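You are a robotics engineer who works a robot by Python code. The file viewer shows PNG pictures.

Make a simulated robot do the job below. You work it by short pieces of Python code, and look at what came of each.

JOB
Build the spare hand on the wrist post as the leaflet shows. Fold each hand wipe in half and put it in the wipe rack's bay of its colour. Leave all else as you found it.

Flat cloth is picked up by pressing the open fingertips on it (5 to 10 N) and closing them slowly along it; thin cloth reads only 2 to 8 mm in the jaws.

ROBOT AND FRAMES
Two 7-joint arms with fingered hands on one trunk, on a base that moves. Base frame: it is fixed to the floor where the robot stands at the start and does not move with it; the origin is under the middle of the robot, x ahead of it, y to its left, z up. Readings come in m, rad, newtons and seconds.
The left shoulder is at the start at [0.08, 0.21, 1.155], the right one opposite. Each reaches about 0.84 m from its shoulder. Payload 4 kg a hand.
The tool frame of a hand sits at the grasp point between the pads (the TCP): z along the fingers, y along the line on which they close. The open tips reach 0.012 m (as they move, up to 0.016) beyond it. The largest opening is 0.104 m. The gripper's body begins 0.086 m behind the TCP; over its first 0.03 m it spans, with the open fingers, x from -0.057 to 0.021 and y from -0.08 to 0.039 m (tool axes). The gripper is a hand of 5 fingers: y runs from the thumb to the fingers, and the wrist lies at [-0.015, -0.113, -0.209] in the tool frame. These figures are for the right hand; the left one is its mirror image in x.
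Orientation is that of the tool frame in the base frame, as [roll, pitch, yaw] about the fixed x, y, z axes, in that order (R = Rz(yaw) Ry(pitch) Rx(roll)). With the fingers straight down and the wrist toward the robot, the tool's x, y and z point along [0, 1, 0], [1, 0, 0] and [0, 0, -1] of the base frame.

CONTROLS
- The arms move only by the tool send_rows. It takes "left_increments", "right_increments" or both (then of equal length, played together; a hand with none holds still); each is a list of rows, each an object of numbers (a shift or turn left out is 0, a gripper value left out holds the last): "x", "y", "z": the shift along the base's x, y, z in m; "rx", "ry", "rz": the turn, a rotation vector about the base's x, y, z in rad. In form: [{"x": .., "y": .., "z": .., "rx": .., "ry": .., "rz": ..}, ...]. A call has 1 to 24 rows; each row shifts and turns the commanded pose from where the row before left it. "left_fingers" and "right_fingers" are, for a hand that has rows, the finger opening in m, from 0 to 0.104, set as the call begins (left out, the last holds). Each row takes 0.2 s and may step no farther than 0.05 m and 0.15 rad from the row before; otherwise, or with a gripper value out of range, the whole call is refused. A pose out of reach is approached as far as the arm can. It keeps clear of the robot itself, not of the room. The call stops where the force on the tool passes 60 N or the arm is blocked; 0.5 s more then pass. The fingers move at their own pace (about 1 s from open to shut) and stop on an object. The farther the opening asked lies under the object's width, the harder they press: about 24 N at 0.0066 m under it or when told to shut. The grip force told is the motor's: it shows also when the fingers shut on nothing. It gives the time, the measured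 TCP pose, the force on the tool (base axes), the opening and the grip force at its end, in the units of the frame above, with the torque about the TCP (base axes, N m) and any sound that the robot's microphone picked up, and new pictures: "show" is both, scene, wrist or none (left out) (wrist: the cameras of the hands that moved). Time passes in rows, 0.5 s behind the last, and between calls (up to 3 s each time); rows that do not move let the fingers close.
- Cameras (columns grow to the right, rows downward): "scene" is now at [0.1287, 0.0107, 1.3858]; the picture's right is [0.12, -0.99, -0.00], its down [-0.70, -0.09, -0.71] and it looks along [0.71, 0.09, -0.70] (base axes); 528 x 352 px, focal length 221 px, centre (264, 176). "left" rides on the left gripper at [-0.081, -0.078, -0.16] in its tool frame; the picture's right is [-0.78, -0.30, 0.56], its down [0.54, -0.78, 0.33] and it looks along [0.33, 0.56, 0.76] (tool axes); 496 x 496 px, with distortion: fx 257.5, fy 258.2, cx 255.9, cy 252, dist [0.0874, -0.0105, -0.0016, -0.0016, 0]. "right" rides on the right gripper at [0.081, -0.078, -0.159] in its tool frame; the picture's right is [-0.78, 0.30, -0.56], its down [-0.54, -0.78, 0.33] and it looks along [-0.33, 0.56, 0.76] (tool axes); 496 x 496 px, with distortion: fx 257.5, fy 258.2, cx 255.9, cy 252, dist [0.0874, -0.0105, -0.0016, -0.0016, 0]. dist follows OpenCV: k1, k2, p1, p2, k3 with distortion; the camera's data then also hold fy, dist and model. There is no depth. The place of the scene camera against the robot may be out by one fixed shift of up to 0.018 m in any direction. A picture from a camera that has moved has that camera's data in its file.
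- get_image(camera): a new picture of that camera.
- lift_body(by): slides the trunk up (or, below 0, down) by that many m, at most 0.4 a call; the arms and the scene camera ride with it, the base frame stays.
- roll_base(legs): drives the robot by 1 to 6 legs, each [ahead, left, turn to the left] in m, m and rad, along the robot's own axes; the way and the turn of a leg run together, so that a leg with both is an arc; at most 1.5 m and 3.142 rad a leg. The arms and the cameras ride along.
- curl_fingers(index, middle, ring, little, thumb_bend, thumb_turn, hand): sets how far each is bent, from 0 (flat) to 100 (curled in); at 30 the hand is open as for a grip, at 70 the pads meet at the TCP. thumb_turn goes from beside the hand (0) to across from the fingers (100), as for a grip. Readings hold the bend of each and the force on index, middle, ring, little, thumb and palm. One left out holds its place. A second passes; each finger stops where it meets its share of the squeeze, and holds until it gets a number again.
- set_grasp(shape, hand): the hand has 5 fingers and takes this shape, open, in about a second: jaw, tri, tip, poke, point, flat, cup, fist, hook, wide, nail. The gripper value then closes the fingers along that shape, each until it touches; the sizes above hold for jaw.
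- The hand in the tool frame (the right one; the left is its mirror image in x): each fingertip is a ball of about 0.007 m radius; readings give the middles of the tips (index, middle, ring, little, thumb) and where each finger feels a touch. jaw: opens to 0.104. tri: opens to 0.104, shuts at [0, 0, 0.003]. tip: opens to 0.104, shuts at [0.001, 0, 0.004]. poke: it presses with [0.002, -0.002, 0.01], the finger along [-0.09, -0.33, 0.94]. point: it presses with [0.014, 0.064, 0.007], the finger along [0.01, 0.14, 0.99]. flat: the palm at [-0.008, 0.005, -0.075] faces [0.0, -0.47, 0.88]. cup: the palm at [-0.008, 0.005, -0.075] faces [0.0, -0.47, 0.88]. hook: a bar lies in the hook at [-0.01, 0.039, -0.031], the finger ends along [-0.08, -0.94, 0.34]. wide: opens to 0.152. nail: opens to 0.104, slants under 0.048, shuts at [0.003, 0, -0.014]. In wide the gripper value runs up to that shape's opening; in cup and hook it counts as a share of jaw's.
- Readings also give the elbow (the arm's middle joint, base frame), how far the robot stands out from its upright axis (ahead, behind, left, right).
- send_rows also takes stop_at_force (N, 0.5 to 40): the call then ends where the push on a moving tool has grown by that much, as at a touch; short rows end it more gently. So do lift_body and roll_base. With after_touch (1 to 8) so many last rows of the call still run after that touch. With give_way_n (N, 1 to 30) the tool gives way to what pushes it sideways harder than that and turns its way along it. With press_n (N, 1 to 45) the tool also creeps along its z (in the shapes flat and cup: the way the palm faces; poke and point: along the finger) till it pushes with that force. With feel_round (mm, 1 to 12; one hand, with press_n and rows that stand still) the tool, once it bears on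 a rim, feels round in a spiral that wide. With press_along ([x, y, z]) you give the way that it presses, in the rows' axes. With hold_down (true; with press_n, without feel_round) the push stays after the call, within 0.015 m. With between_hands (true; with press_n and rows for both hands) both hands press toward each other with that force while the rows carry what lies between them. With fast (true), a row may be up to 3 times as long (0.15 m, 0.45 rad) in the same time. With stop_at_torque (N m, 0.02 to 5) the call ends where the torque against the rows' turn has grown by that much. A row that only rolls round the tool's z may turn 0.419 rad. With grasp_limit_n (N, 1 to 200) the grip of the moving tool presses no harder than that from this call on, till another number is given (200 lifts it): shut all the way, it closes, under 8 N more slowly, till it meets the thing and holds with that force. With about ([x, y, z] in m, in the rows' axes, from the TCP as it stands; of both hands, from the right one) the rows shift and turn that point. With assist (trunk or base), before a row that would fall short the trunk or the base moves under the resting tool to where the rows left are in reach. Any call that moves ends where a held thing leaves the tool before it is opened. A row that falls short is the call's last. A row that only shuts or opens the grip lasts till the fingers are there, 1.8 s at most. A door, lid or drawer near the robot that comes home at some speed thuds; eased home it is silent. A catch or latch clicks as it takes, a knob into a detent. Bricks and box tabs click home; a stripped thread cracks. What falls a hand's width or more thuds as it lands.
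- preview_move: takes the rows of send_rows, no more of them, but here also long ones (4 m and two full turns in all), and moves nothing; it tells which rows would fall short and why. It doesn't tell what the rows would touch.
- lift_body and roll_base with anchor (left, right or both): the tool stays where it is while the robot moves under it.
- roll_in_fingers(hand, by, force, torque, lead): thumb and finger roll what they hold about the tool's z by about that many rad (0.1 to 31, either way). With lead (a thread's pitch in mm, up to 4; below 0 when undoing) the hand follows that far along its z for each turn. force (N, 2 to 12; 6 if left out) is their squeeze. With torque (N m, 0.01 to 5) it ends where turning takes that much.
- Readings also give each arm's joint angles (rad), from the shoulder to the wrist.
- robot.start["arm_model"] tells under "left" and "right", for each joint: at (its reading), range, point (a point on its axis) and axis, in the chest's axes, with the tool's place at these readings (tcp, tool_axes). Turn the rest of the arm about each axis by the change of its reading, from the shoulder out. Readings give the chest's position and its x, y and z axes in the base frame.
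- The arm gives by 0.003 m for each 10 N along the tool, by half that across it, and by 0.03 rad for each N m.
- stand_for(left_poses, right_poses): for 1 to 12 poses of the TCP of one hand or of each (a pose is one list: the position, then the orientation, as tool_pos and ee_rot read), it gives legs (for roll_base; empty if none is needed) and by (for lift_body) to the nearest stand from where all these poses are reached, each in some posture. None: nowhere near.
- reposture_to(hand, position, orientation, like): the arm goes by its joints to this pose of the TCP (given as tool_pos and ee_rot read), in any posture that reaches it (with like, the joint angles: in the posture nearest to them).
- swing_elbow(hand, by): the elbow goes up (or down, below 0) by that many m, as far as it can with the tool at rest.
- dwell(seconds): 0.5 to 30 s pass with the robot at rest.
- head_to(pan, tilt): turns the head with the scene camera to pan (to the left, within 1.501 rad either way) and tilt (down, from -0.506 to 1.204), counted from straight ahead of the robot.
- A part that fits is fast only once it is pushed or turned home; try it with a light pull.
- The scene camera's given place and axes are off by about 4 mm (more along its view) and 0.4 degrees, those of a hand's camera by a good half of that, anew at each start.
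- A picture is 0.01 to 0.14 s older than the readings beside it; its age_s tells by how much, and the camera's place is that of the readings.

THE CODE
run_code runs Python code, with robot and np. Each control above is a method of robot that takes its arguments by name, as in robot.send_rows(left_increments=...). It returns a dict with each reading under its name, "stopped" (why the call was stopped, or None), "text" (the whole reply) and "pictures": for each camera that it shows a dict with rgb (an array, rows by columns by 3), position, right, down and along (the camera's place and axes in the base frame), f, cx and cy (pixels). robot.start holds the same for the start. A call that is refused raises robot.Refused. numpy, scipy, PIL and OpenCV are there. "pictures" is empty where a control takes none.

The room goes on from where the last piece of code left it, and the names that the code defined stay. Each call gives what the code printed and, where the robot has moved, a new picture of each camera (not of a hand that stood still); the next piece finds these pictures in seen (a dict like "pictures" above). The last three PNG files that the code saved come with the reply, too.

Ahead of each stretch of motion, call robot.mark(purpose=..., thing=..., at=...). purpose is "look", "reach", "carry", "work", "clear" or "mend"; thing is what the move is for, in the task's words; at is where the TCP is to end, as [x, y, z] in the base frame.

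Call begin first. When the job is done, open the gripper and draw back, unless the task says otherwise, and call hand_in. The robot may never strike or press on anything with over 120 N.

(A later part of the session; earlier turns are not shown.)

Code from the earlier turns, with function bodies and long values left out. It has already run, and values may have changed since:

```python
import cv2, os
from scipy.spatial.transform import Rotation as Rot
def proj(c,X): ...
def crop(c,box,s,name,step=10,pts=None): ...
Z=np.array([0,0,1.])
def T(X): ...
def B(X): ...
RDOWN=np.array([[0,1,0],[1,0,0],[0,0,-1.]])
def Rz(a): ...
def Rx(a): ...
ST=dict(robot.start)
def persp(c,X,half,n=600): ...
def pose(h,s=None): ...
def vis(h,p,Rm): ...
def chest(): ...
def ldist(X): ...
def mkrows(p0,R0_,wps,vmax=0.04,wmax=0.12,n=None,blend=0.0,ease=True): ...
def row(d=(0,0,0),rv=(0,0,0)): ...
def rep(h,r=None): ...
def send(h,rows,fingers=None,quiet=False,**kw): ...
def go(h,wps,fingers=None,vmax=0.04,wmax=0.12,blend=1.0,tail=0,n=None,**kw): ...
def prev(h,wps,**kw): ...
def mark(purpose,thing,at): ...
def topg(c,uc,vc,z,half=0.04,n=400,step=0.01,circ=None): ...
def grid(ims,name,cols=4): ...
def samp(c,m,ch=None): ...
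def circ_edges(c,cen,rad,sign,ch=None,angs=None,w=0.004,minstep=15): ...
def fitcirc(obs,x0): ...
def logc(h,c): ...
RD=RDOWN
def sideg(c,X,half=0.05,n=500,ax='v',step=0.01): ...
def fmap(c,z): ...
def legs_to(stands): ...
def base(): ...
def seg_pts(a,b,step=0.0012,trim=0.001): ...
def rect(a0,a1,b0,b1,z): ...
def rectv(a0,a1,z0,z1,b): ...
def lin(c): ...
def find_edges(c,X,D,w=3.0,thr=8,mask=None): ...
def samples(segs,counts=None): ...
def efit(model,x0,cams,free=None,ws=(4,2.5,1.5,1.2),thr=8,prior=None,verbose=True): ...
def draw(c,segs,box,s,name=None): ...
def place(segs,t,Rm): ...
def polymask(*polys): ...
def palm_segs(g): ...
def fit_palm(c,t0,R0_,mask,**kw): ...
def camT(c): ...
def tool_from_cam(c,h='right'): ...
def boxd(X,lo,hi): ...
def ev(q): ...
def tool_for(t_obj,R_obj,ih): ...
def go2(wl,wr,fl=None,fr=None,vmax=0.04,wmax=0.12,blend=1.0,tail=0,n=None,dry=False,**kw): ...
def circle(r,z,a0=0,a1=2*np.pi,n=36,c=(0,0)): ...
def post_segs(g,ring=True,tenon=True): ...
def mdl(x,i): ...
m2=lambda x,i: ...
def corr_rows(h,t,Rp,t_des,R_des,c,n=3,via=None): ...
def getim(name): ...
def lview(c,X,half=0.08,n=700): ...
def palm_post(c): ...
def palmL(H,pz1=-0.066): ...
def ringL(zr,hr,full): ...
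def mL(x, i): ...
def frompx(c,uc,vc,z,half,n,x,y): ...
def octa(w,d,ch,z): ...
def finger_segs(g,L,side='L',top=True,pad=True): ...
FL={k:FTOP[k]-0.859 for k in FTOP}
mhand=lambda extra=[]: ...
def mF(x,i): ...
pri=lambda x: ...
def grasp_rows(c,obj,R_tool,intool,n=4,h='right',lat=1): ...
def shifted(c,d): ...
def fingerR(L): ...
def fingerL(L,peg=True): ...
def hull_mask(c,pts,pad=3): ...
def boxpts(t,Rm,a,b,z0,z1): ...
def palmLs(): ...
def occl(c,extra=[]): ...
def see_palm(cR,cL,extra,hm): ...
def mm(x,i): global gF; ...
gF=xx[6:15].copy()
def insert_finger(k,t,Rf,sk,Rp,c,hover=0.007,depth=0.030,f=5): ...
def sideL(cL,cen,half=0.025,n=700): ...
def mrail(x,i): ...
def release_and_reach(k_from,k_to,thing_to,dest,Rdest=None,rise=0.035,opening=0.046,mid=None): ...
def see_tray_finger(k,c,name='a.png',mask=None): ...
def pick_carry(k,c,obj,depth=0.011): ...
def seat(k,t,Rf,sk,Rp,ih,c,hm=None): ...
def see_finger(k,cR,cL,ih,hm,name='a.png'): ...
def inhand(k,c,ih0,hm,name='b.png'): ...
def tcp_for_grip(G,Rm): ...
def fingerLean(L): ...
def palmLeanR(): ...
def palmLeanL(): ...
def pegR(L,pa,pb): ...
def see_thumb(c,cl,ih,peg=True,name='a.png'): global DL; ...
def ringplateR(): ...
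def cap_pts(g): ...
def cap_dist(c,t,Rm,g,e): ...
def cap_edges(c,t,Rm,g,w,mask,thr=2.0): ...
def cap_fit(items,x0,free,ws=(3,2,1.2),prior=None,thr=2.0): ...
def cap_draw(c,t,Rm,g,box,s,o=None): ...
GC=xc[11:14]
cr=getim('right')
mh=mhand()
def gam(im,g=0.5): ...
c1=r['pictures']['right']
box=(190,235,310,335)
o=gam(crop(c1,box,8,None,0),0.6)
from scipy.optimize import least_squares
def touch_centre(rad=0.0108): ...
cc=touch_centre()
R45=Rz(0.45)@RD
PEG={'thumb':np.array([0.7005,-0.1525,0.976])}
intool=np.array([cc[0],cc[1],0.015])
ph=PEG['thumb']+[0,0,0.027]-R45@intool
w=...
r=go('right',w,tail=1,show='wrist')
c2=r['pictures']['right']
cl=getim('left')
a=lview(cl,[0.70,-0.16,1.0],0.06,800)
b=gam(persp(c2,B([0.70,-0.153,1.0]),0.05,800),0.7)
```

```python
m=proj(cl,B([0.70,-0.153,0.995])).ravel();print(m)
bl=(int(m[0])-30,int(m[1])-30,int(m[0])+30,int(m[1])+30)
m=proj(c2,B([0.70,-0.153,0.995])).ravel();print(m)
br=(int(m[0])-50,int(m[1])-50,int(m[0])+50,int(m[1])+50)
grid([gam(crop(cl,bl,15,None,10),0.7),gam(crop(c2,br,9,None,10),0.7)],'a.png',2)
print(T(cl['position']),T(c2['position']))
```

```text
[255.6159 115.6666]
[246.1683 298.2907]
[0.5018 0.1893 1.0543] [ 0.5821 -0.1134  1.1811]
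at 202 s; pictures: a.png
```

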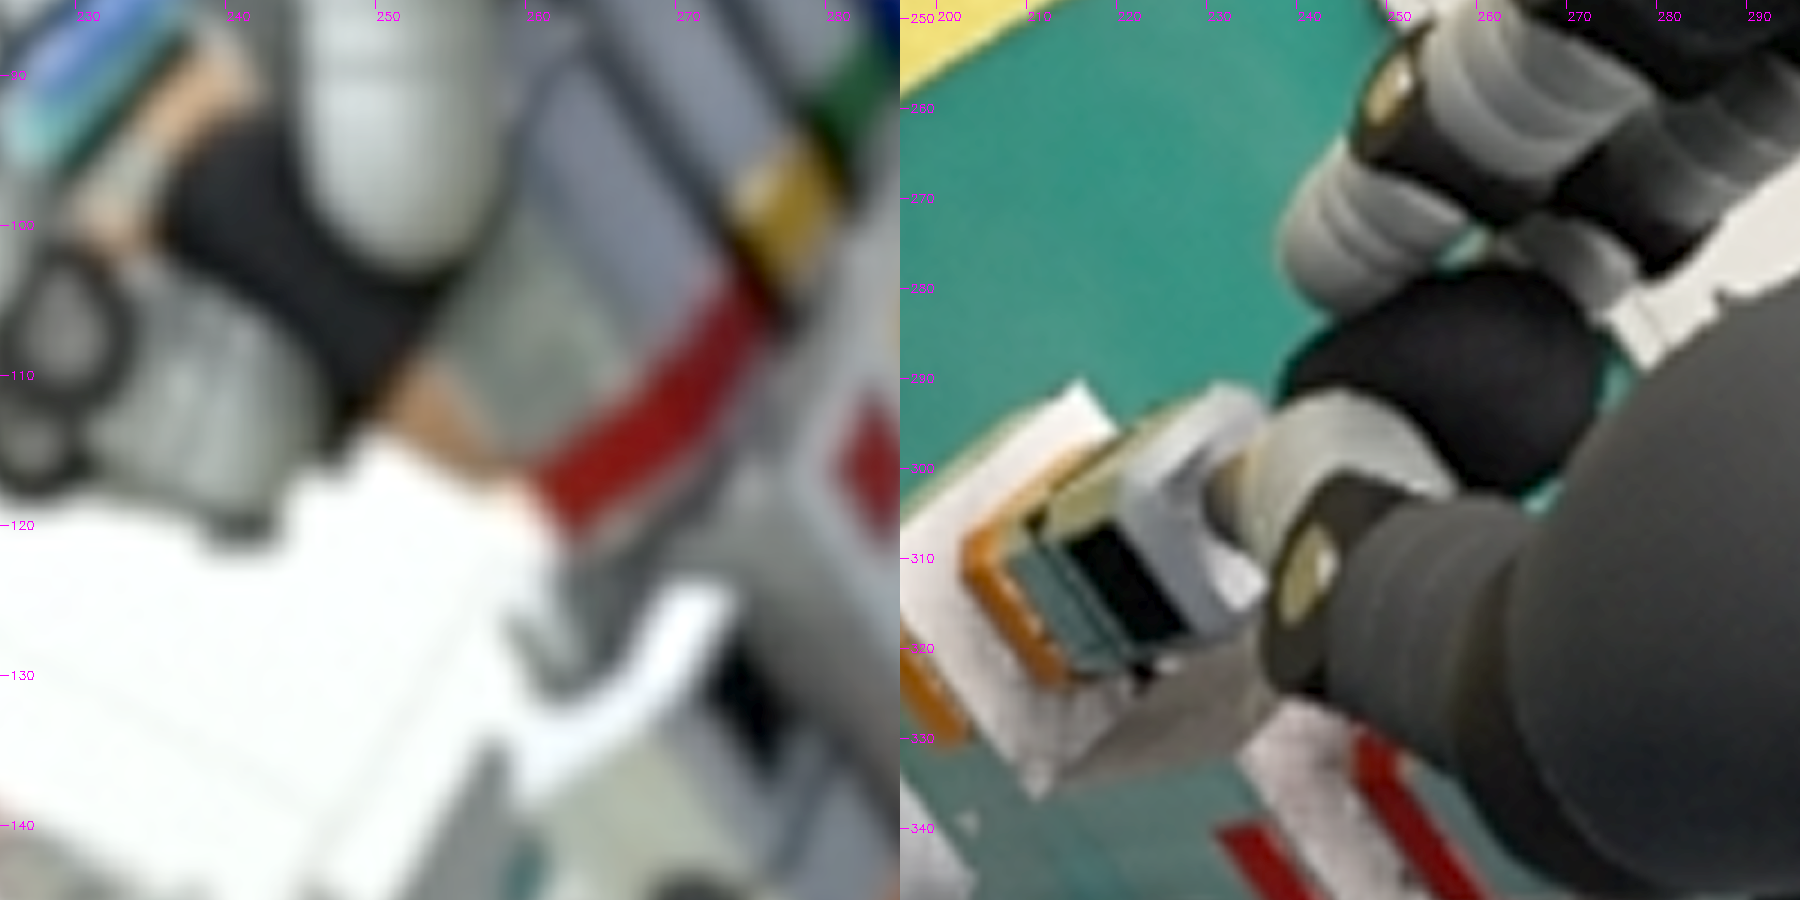

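```python
print(gF)
p,Rm=tool_from_cam(c2);print(p, Rot.from_matrix(Rm@RDOWN.T).as_rotvec())
cc=touch_centre();print(cc)
mk=polymask([(230,330),(232,298),(238,293),(246,289),(254,296),(259,303),(264,305),(270,298),(290,290),(300,330)],[(242,284),(244,270),(258,270),(256,279)])
def fn(x): return x[:3],Rot.from_rotvec([x[3],x[4],0]).as_matrix(),GC
t0=p+Rm@np.array([cc[0],cc[1],0.016])
x=cap_fit([(c2,mk,fn)],[*t0,0,0],[0,1]);print(t0,x,Rm.T@(x[:3]-p))
o1=cap_draw(c2,*fn(x),br,9,gam(crop(c2,br,9,None,0),0.7))
o2=cap_draw(cl,*fn(x),bl,15,gam(crop(cl,bl,15,None,0),0.7))
grid([o2,o1],'a.png',2)
```

```text
[0.0104 0.0107 0.0029 0.0047 0.0073 0.001  0.0053 0.01   0.0041]
[ 0.6868 -0.1506  1.0202] [0.0047 0.0052 0.4528]
[-0.0058  0.0107]
n 34 med 0.19
[ 0.6988 -0.1511  1.0042] [ 0.6997 -0.1508  1.0042  0.      0.    ] [-0.0059  0.0116  0.016 ]
at 202 s; pictures: a.png
```

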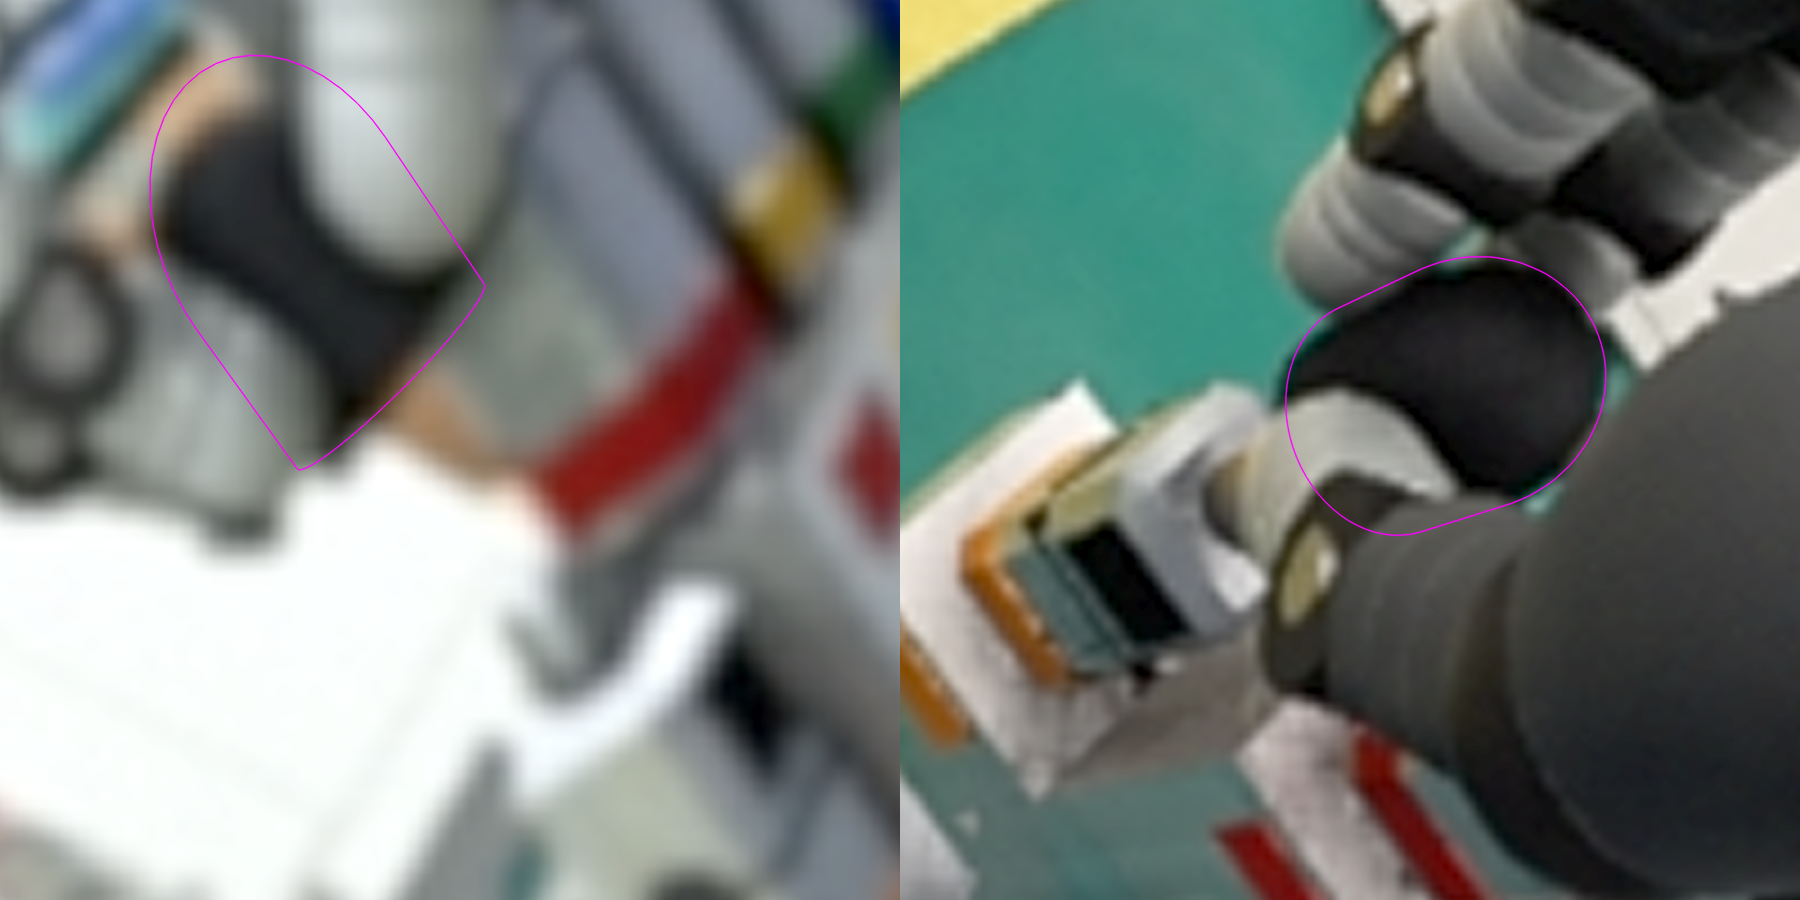

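```python
mk2=polymask([(232,299),(238,293),(246,289),(254,296),(300,290),(300,345),(250,335),(240,326),(235,320),(236,311),(232,306)])
L=FL['orange']
def mod(x,i=0): return place(finger_segs(gF,L,'L'),x[:3],Rz(x[3]))
for z in (0.972,0.975,0.978):
    xf=efit(mod,[0.7005,-0.1525,z,0],[(c2,mk2)],free=[0,1,3]);print(xf)
xf=efit(mod,[0.7005,-0.1525,0.975,0],[(c2,mk2)],free=[0,1,2,3]);print(xf)
bx=(195,275,265,345)
o1=draw(c2,mod(xf),bx,13)
bl2=(235,105,305,175)
o2=draw(cl,mod(xf),bl2,13)
grid([o1,o2],'a.png',2)
```

```text
n 86 med 0.212 inl 0.76
[ 0.7007 -0.1544  0.972   0.025 ]
n 86 med 0.192 inl 0.77
[ 0.6992 -0.1539  0.975   0.0261]
n 86 med 0.15 inl 0.8
[ 0.6978 -0.1536  0.978   0.0227]
n 87 med 0.181 inl 0.79
[ 0.6973 -0.1534  0.979   0.0224]
at 202 s; pictures: a.png
```

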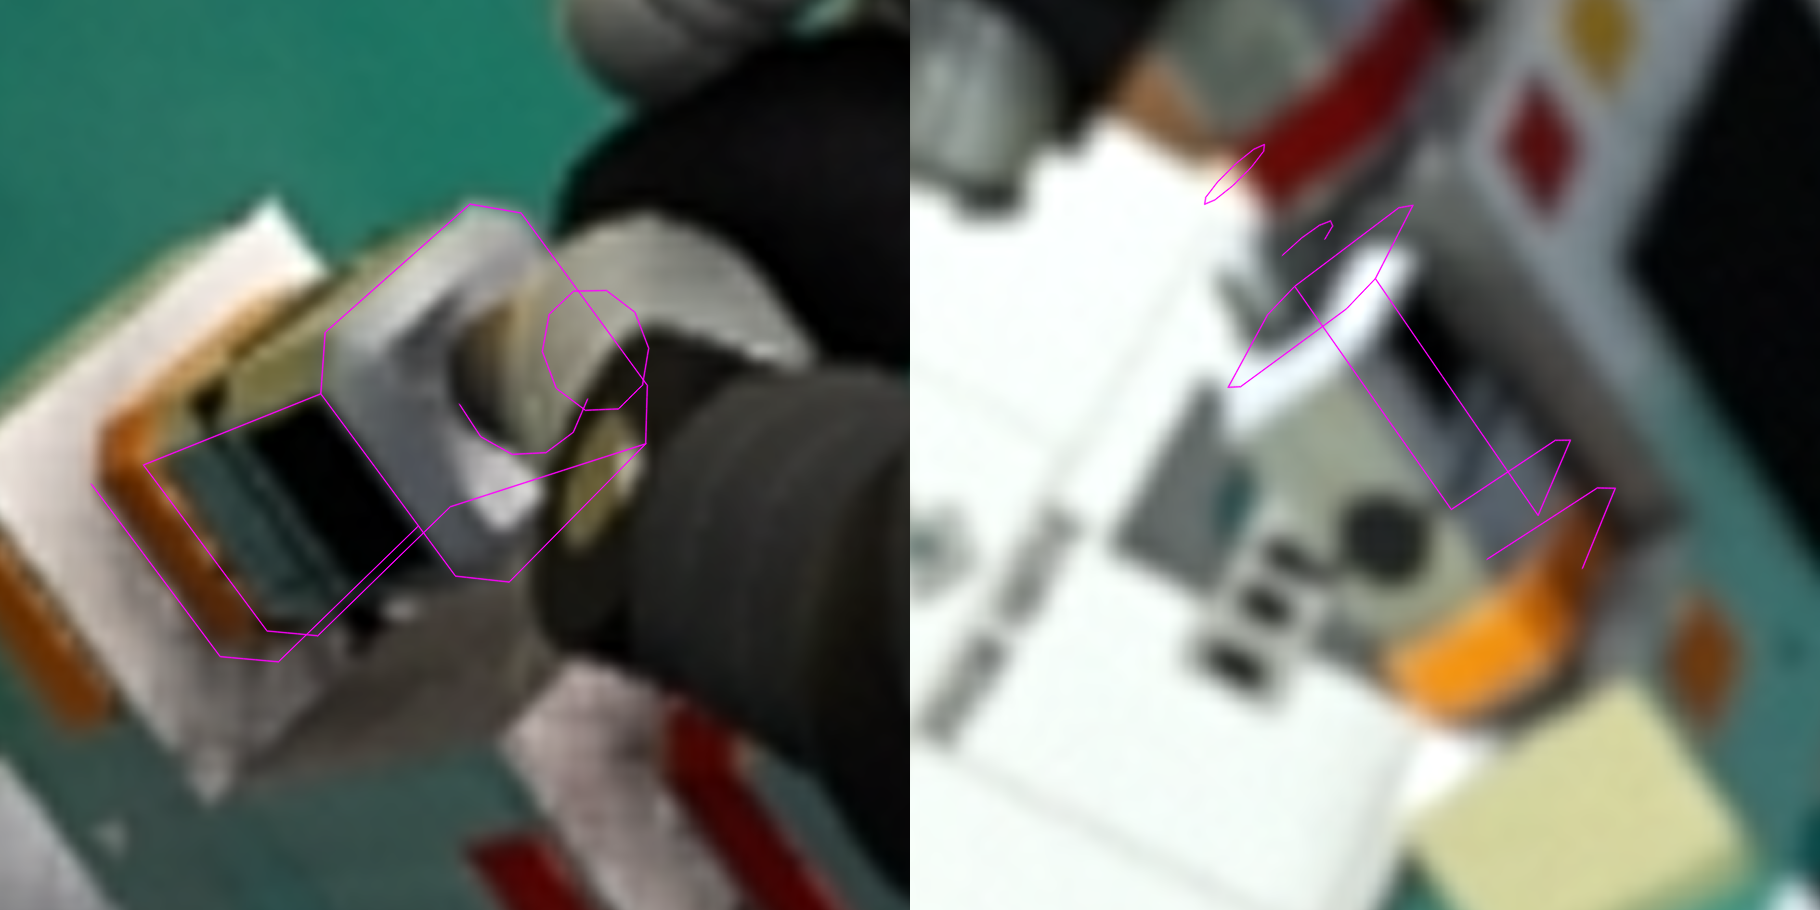

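```python
p0,_=pose('right')
rows=[row((-0.0006,-0.0028,-0.008)),row((0,0,-0.006))]+[row((0,0,-0.003))]*8
r=send('right',rows,stop_at_force=4,show='wrist')
p1,_=pose('right');print('went',p1-p0)
print(ST['right_bend'],ST['right_fingertips'],ST.get('right_touch'))
c3=r['pictures']['right'];cl=getim('left')
a=lview(cl,[0.70,-0.16,0.99],0.05,800)
b=gam(persp(c3,B([0.70,-0.153,0.985]),0.05,800),0.7)
grid([gam(a,0.7),b],'a.png',2)
```

```text
right p [ 0.6868 -0.1545  1.0006] rot [ 0.0053 -0.0004  0.4542] F [-0.6 -0.3  2. ] M [ 0.05 -0.07  0.02] w 0.0096 g 6.2 ff [3.4, 3.1, 0.0, 0.0, 5.8, 0.0] q [-0.093, 0.703, -0.789, 1.309, 0.215, -1.227, 0.466]
  STOPPED: stopped in row 7 (right hand): the force on the tool changed by as much as was asked; the commanded pose now lies on the row's line, as far along as the tool got
  >> right_touch: [[0.0026, 0.018, 0.0055], [-0.01, 0.0215, 0.0086], -, -, [-0.0003, 0.0035, 0.0017]]
  >> right joints allow a turn about the tool's z of: [1.745, -1.745]
  >> stopped in row 7 (right hand): the force on the tool changed by as much as was asked; the commanded pose now lies on the row's line, as far along as the tool got
went [ 0.0009 -0.0038 -0.019 ]
[57.0, 53.0, 10.0, 7.0, 72.0, 100.0] [[0.0055, 0.0227, 0.0059], [-0.0121, 0.0247, 0.0087], [-0.0305, 0.0858, -0.0128], [-0.0498, 0.0719, -0.0306], [0.0033, -0.0012, 0.0001]] [[0.0026, 0.018, 0.0055], [-0.01, 0.0215, 0.0086], None, None, [-0.0003, 0.0035, 0.0017]]
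at 204 s; pictures: scene, right, a.png
```

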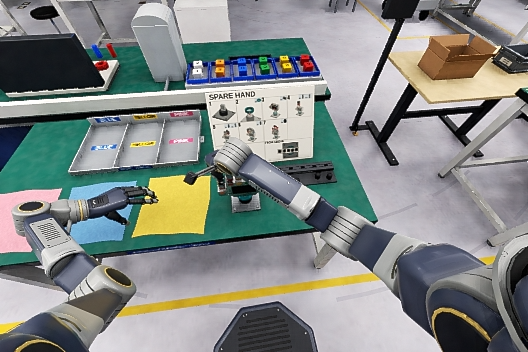

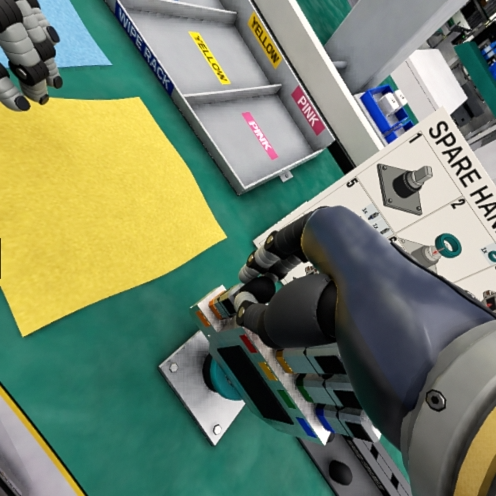

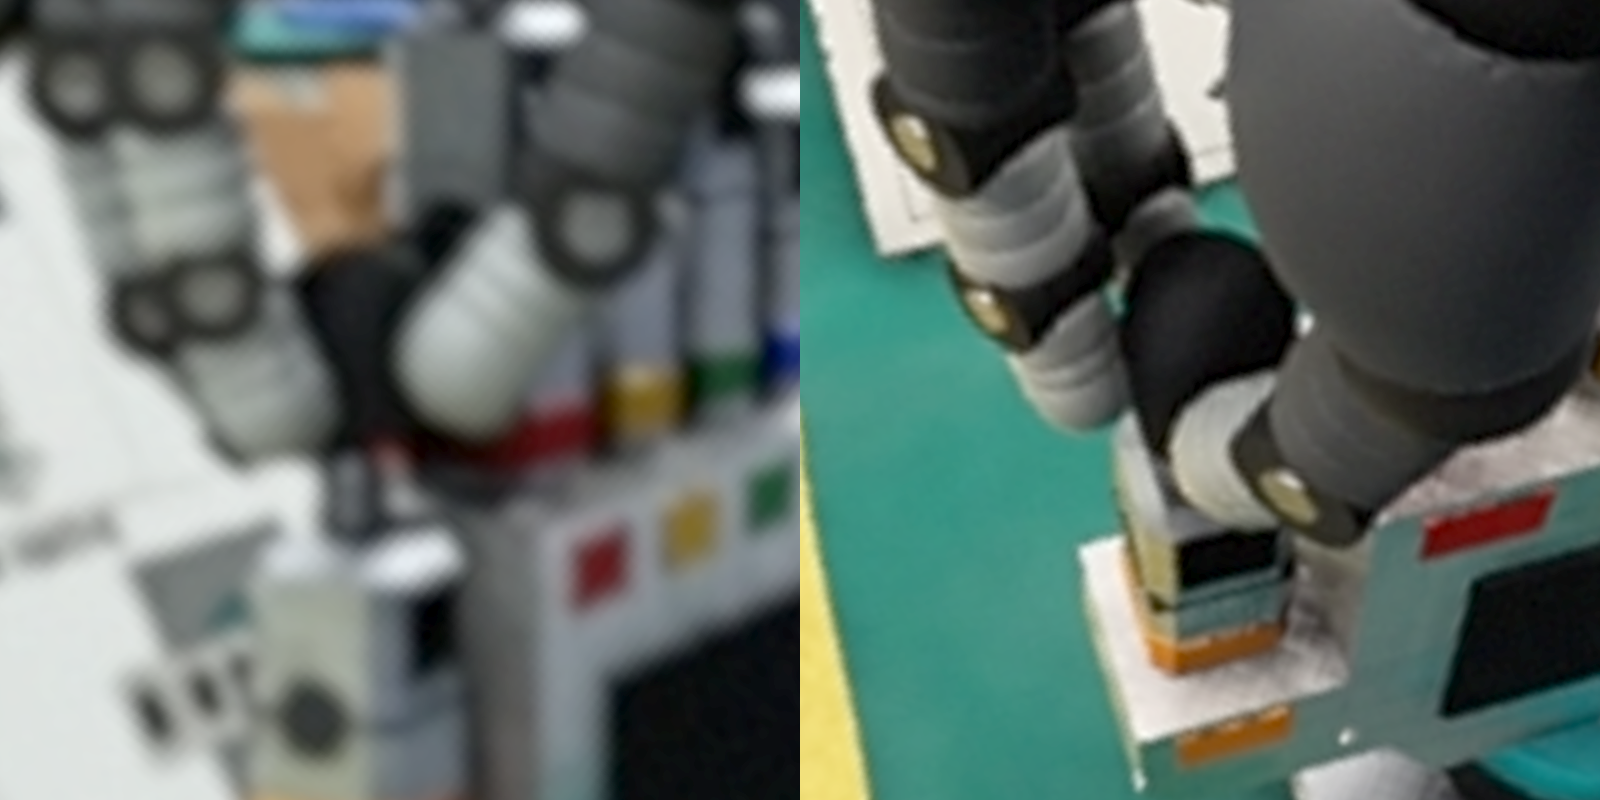

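```python
p,Rm=tool_from_cam(c3);print(p)
cc=touch_centre();print(cc, p+Rm@np.array([cc[0],cc[1],0.013]))
for zf in (0.8354,0.837,0.839):
    g=cap_fit([(cr,mh,lambda x:(np.r_[x[0:2],zf],np.eye(3),x[6:9])),(cr,mh,lambda x:(np.r_[x[2:4],zf],np.eye(3),x[6:9])),(cr,mh,lambda x:(np.r_[x[4:6],zf],np.eye(3),x[6:9]))],[0.7632,-0.3915,0.7495,-0.4404,0.745,-0.4754,*GC],list(range(9)),ws=(4,3,2,1.2));print(zf,g)
m=proj(cl,B([0.70,-0.153,0.988])).ravel();bl=(int(m[0])-25,int(m[1])-25,int(m[0])+25,int(m[1])+25)
m=proj(c3,B([0.70,-0.153,0.988])).ravel();br=(int(m[0])-40,int(m[1])-40,int(m[0])+40,int(m[1])+40)
cls=[getim('left') for _ in range(4)]
clm=dict(cl);clm['rgb']=np.mean([c['rgb'] for c in cls],0).astype(np.uint8)
grid([gam(lview(clm,[0.70,-0.153,0.99],0.03,900),0.5),gam(persp(c3,B([0.70,-0.153,0.99]),0.03,900),0.45)],'a.png',2)
```

```text
[ 0.6876 -0.1541  0.9999]
[-0.0064  0.0118] [ 0.701  -0.1546  0.9868]
n 251 med 0.1
0.8354 [ 0.7633 -0.3914  0.7496 -0.4405  0.7451 -0.4755  0.0108  0.0125  0.0143]
n 251 med 0.1
0.837 [ 0.7626 -0.3915  0.749  -0.4401  0.7445 -0.4749  0.0107  0.0124  0.0142]
n 251 med 0.1
0.839 [ 0.7617 -0.3915  0.7482 -0.4397  0.7438 -0.4741  0.0106  0.0125  0.0139]
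at 204 s; pictures: a.png
```

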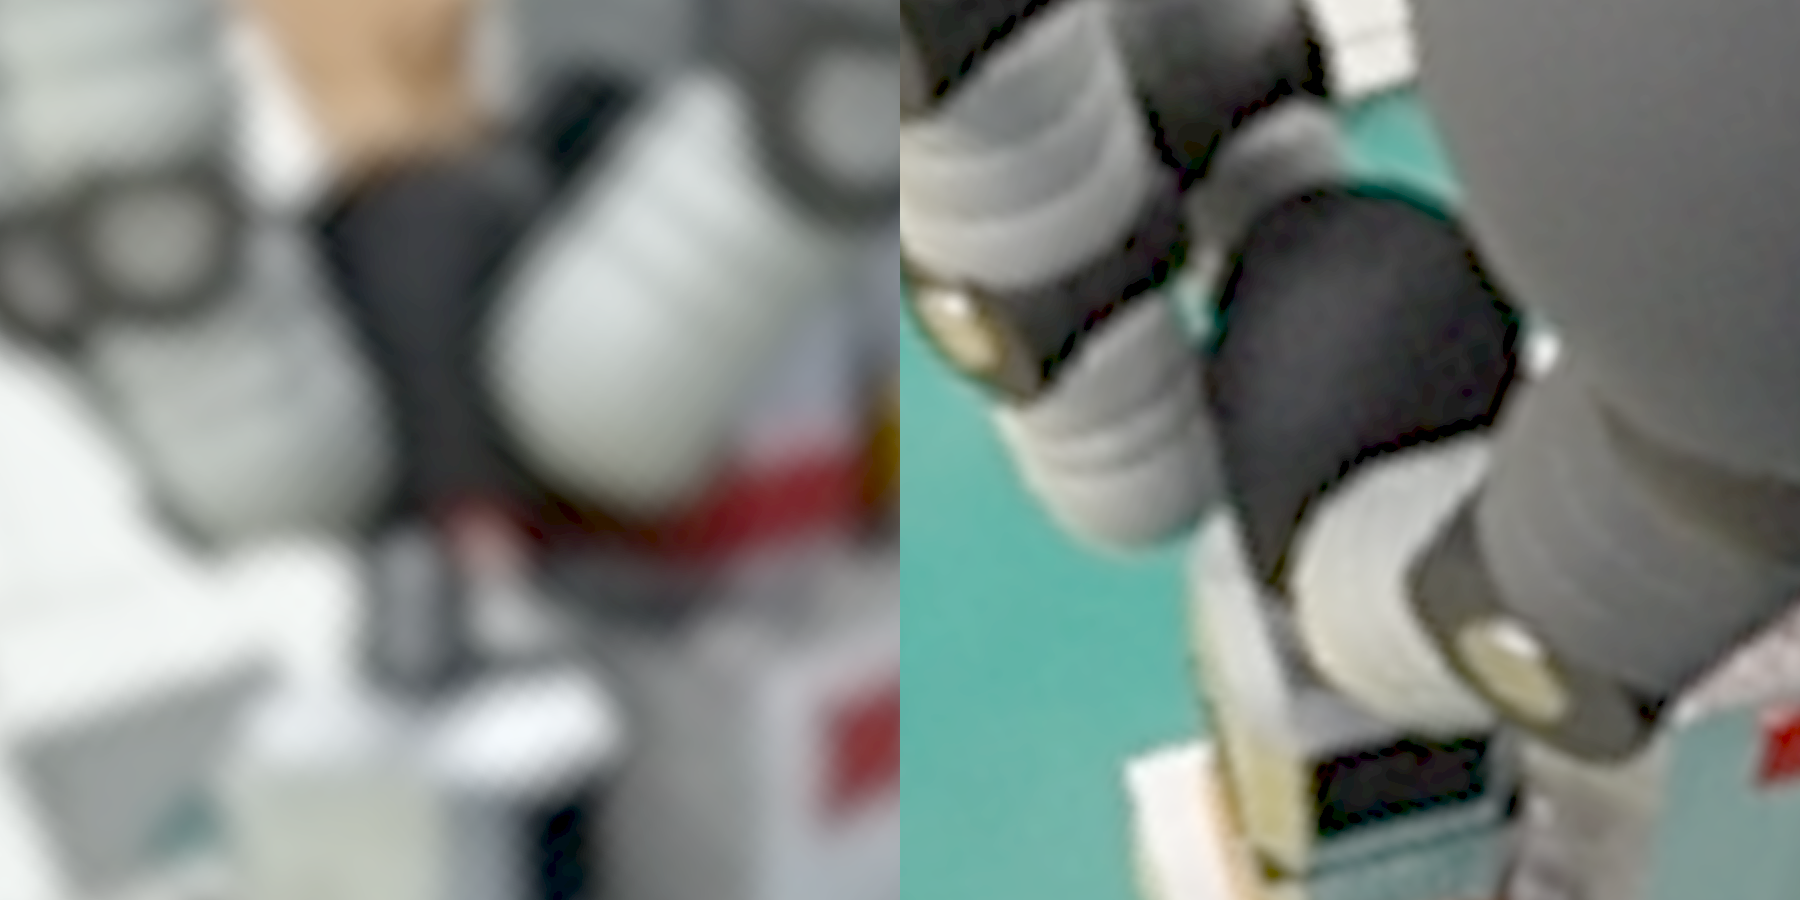

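```python
mk2=polymask([(232,299),(238,293),(246,289),(254,296),(300,290),(300,345),(250,335),(240,326),(235,320),(236,311),(232,306)],[(232,299),(236,285),(260,270),(290,270),(290,300)])
def mod(x,i=0): return place(finger_segs(gF,0.037,'L',top=False)+[(octa(*gF[:3],-gF[3])[i],octa(*gF[:3],-gF[3])[(i+1)%8]) for i in (6,2)],x[:3],Rz(x[3]))
xf=efit(mod,[0.6987,-0.1538,0.976,0.02],[(c3,mk2)],free=[0,1]);print(xf)
bx=(195,265,285,355)
o1=draw(c3,mod(xf),bx,10)
GC2=np.array([0.0106,0.0125,0.0139])
def fn(x): return x[:3],Rot.from_rotvec([x[3],x[4],0]).as_matrix(),GC2
mk=polymask([(230,330),(232,298),(238,293),(246,289),(254,296),(259,303),(264,305),(270,298),(290,290),(300,330)])
x=cap_fit([(c3,mk,fn)],[0.701,-0.1546,0.9868,0,0],[0,1]);print(x)
o1=cap_draw(c3,*fn(x),bx,10,gam(o1,0.5))
x2=cap_fit([(c3,mk,fn)],x,[0,1,3,4]);print(x2)
o2=cap_draw(c3,*fn(x2),bx,10,gam(crop(c3,bx,10,None,10),0.5))
grid([o1,o2],'a.png',2)
print(ST['text'])
```

```text
n 57 med 0.208 inl 0.82
[ 0.6969 -0.153   0.976   0.02  ]
n 49 med 0.22
[ 0.7    -0.1537  0.9868  0.      0.    ]
n 54 med 0.11
[ 0.6944 -0.1548  0.9868 -0.0686  0.4245]
clock: 203.7
left_tool_pos: [0.6086, 0.2077, 0.9393]
left_ee_rot: [2.738, 0.002, 0.633]
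left_contact_force: [0.8, -0.2, -1.1]
left_moment: [-0.02, 0.02, -0.04]
left_gripper_width: 0.1038
left_gripper_force: 0.1
left_shape: jaw
left_bend: [30.0, 30.0, 30.0, 30.0, 30.0, 97.0]
left_finger forces: [0.0, 0.1, 0.0, 0.0, 0.0, 0.0]
left_fingertips: [[-0.0056, 0.0582, 0.0029], [0.0113, 0.0595, 0.0043], [0.0278, 0.0604, 0.0002], [0.042, 0.0576, -0.0187], [-0.0004, -0.0594, 0.0025]]
left_joint angles: [0.616, 0.639, 0.248, 0.826, 0.845, -1.808, -1.859]
left_elbow: [0.3442, 0.1111, 1.1049]
right_tool_pos: [0.7027, -0.0417, 1.0006]
right_ee_rot: [3.14, -0.005, 2.187]
right_contact_force: [-0.5, -0.4, 2.0]
right_moment: [0.06, -0.06, 0.02]
right_gripper_width: 0.0096
right_gripper_force: 6.2
right_shape: fingers
right_bend: [57.0, 53.0, 10.0, 7.0, 72.0, 100.0]
right_finger forces: [3.4, 3.1, 0.0, 0.0, 5.8, 0.0]
right_fingertips: [[0.0055, 0.0227, 0.0059], [-0.0121, 0.0247, 0.0087], [-0.0305, 0.0858, -0.0128], [-0.0498, 0.0719, -0.0306], [0.0033, -0.0012, 0.0001]]
right_touch: [[0.0026, 0.018, 0.0055], [-0.01, 0.0215, 0.0086], -, -, [-0.0003, 0.0035, 0.0017]]
right_joint angles: [-0.093, 0.703, -0.789, 1.309, 0.215, -1.227, 0.466]
right_elbow: [0.486, -0.3785, 1.1198]
right joints allow a turn about the tool's z of: [1.745, -1.745]
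trunk travel left (down, up): [-0.733, 0.107]
robot x, y, heading: [0.1919, -0.2244, 0.188]
stands out: [0.642, 0.27, 0.576, 0.279]
chest position: [0.192, -0.2207, 1.3583]
chest axes: [[0.9824, 0.1865, -0.0026], [-0.1865, 0.9824, -0.001], [0.0024, 0.0015, 1.0]]
head pan, tilt: [-0.148, 0.948]
stopped in row 7 (right hand): the force on the tool changed by as much as was asked; the commanded pose now lies on the row's line, as far along as the tool got
at 204 s; pictures: a.png
```

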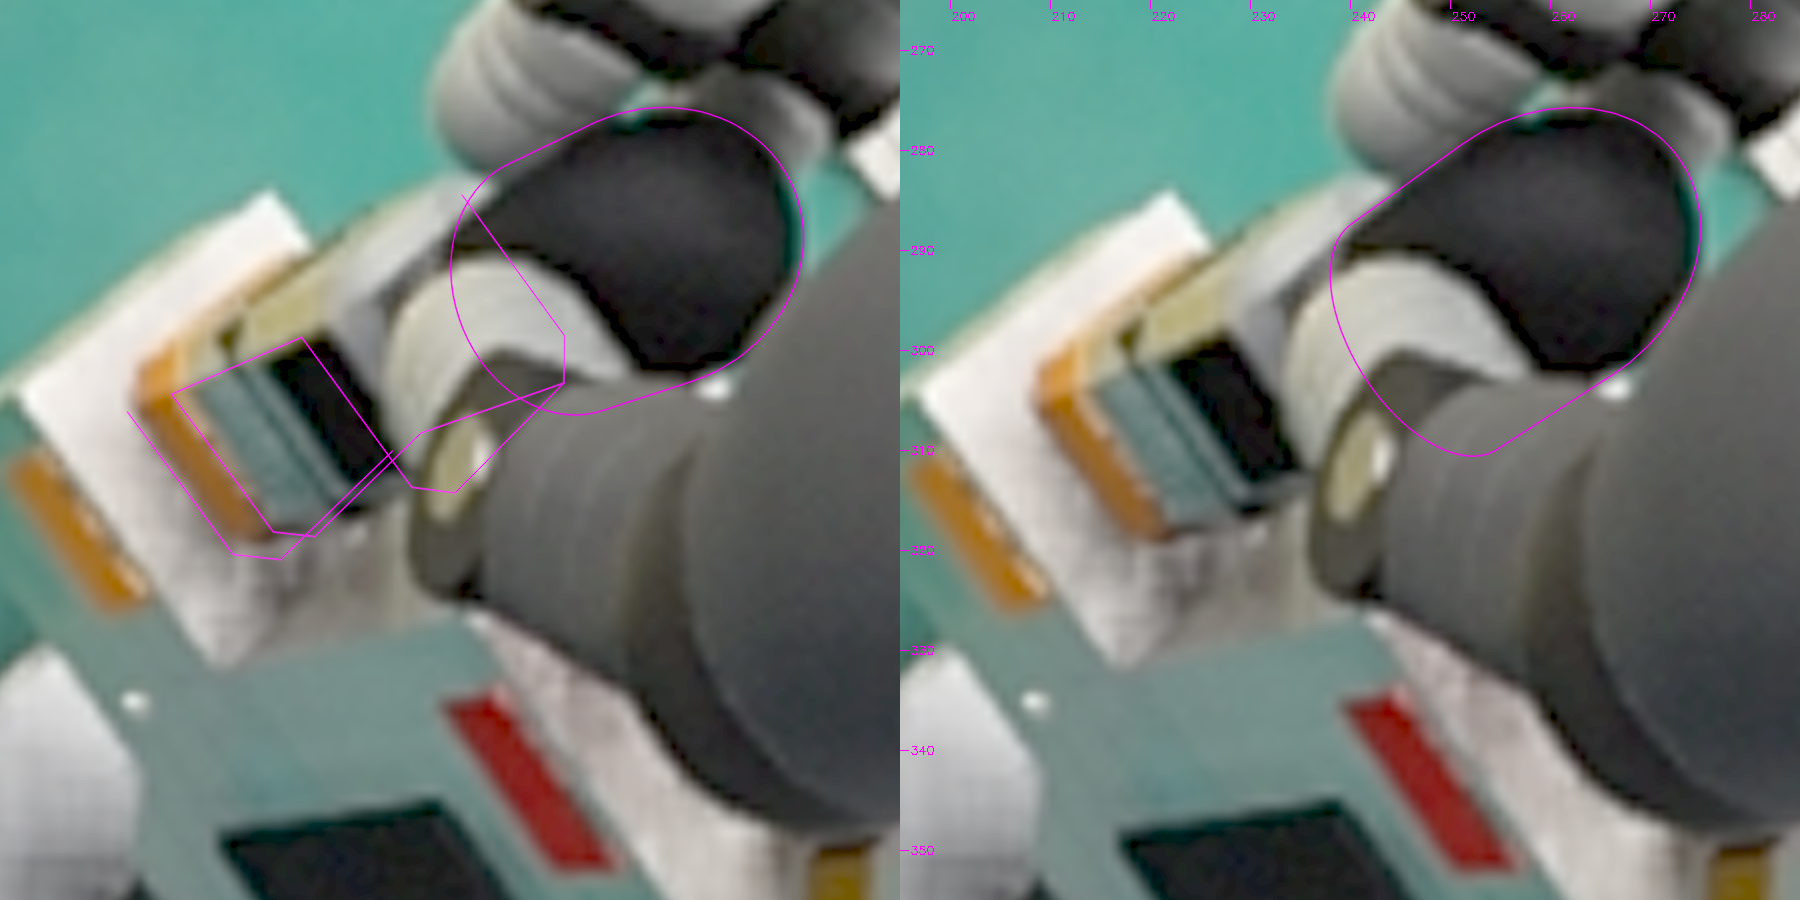

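```python
def avg(name,n=4):
    cs_=[getim(name) for _ in range(n)];c=dict(cs_[-1]);c['rgb']=np.mean([k['rgb'] for k in cs_],0).round().astype(np.uint8);return c
c3m=avg('right',4)
bx=(228,268,284,312)
ims=[gam(crop(c,bx,16,None,10),0.45) for c in (c1,c2,c3m)]
grid(ims,'a.png',2)
```

```text
at 204 s; pictures: a.png
```

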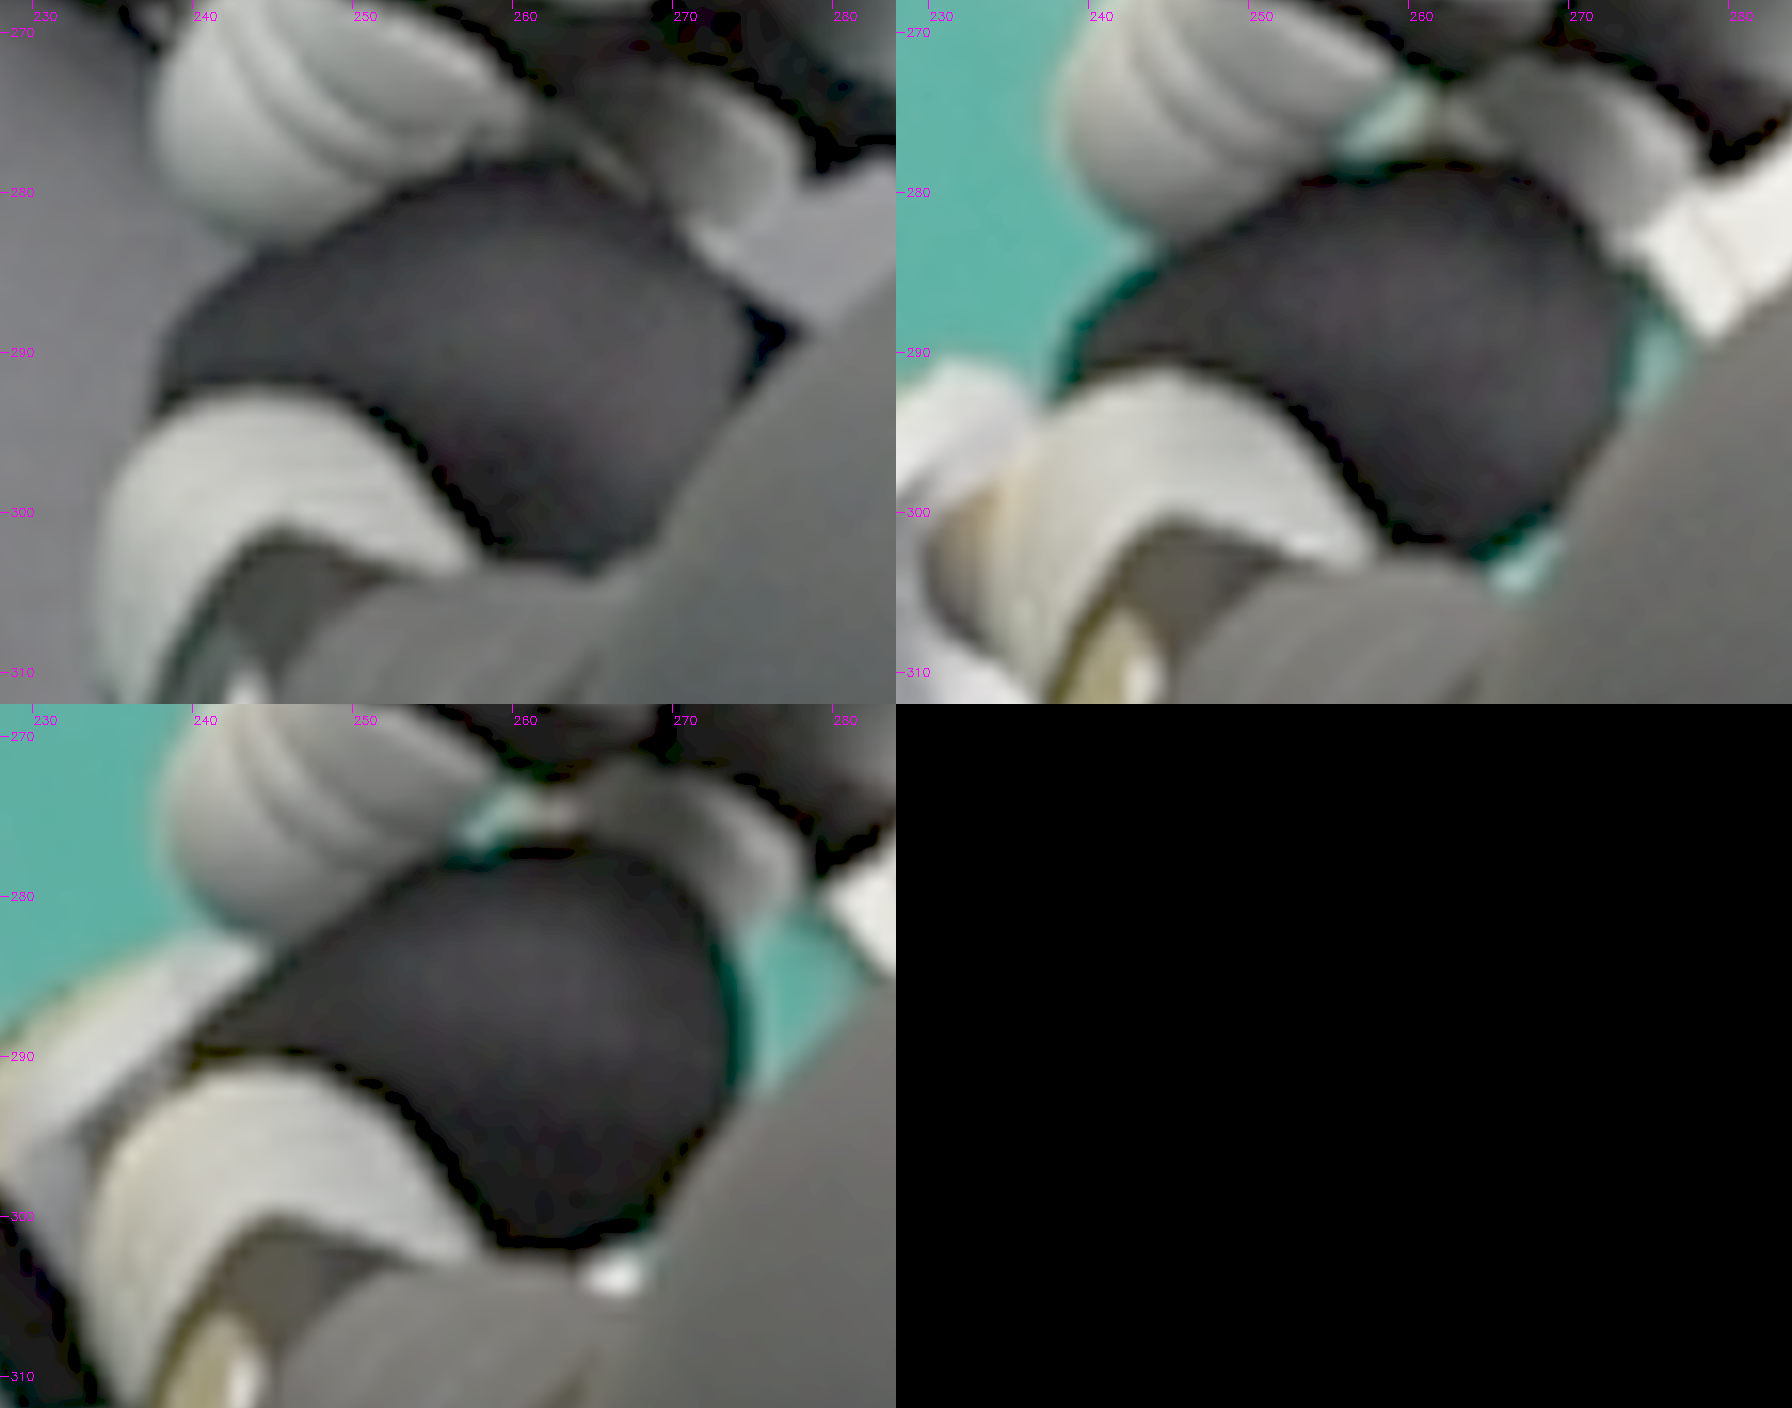

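```python
clm=avg('left',6)
def finger_all(L,zc=True):
    w,d,ch,ct,hb,eb,rp,hp,rp2=gF
    O=octa(w,d,ch,-ct);Bt=octa(w,d,ch,-L+hb)
    s=[(O[i],O[(i+1)%8]) for i in range(8)]+[(O[i],Bt[i]) for i in range(8)]+[(Bt[i],Bt[(i+1)%8]) for i in range(8)]
    return s+circle(rp2,hp,n=10)+circle(rp,0,n=10)
def lproj(c,Xc,half,n):
    p=np.array(c['position']);X=B(Xc);d=X-p;d/=np.linalg.norm(d);rr=np.cross(d,Z);rr/=np.linalg.norm(rr);dn=np.cross(d,rr);D=np.linalg.norm(X-p)
    def f(P_):
        Q=B(np.array(P_).reshape(-1,3))-p;k=D/(Q@d);return np.stack([(Q@rr)*k,(Q@dn)*k],1)/(2*half)*n+n/2
    return f
def ldraw(im,f,segs=None,cap=None,col=(255,0,255)):
    for a,b in (segs or []):
        cv2.polylines(im,[(f([a,b])*16).astype(np.int32)],False,col,1,cv2.LINE_AA,4)
    if cap is not None:
        t,Rm,g=cap;H=cv2.convexHull(f(cap_pts(g)@Rm.T+t).astype(np.float32))[:,0,:]
        cv2.polylines(im,[(H*16).astype(np.int32)],True,col,1,cv2.LINE_AA,4)
    return im
Xc=[0.70,-0.153,0.98]
from scipy.ndimage import gaussian_filter
def sharp(c,k=1.2,s=1.1):
    L_=(c['rgb']/255.)**2.2;G=gaussian_filter(L_,(s,s,0));o=np.clip(L_+k*(L_-G),0,1)**(1/2.2);d=dict(c);d['rgb']=(o*255).astype(np.uint8);return d
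im=gam(lview(clm,Xc,0.04,900),0.7);f=lproj(clm,Xc,0.04,900)
off=np.array([0.002,0.001,-0.003])
im2=ldraw(im.copy(),f,place(finger_all(0.037),np.array([0.6975,-0.1534,0.976])+off,Rz(0.02)),(np.array([0.6975,-0.1534,0.9868])+off,np.eye(3),GC2))
grid([im,im2],'a.png',2)
```

```text
at 204 s; pictures: a.png
```

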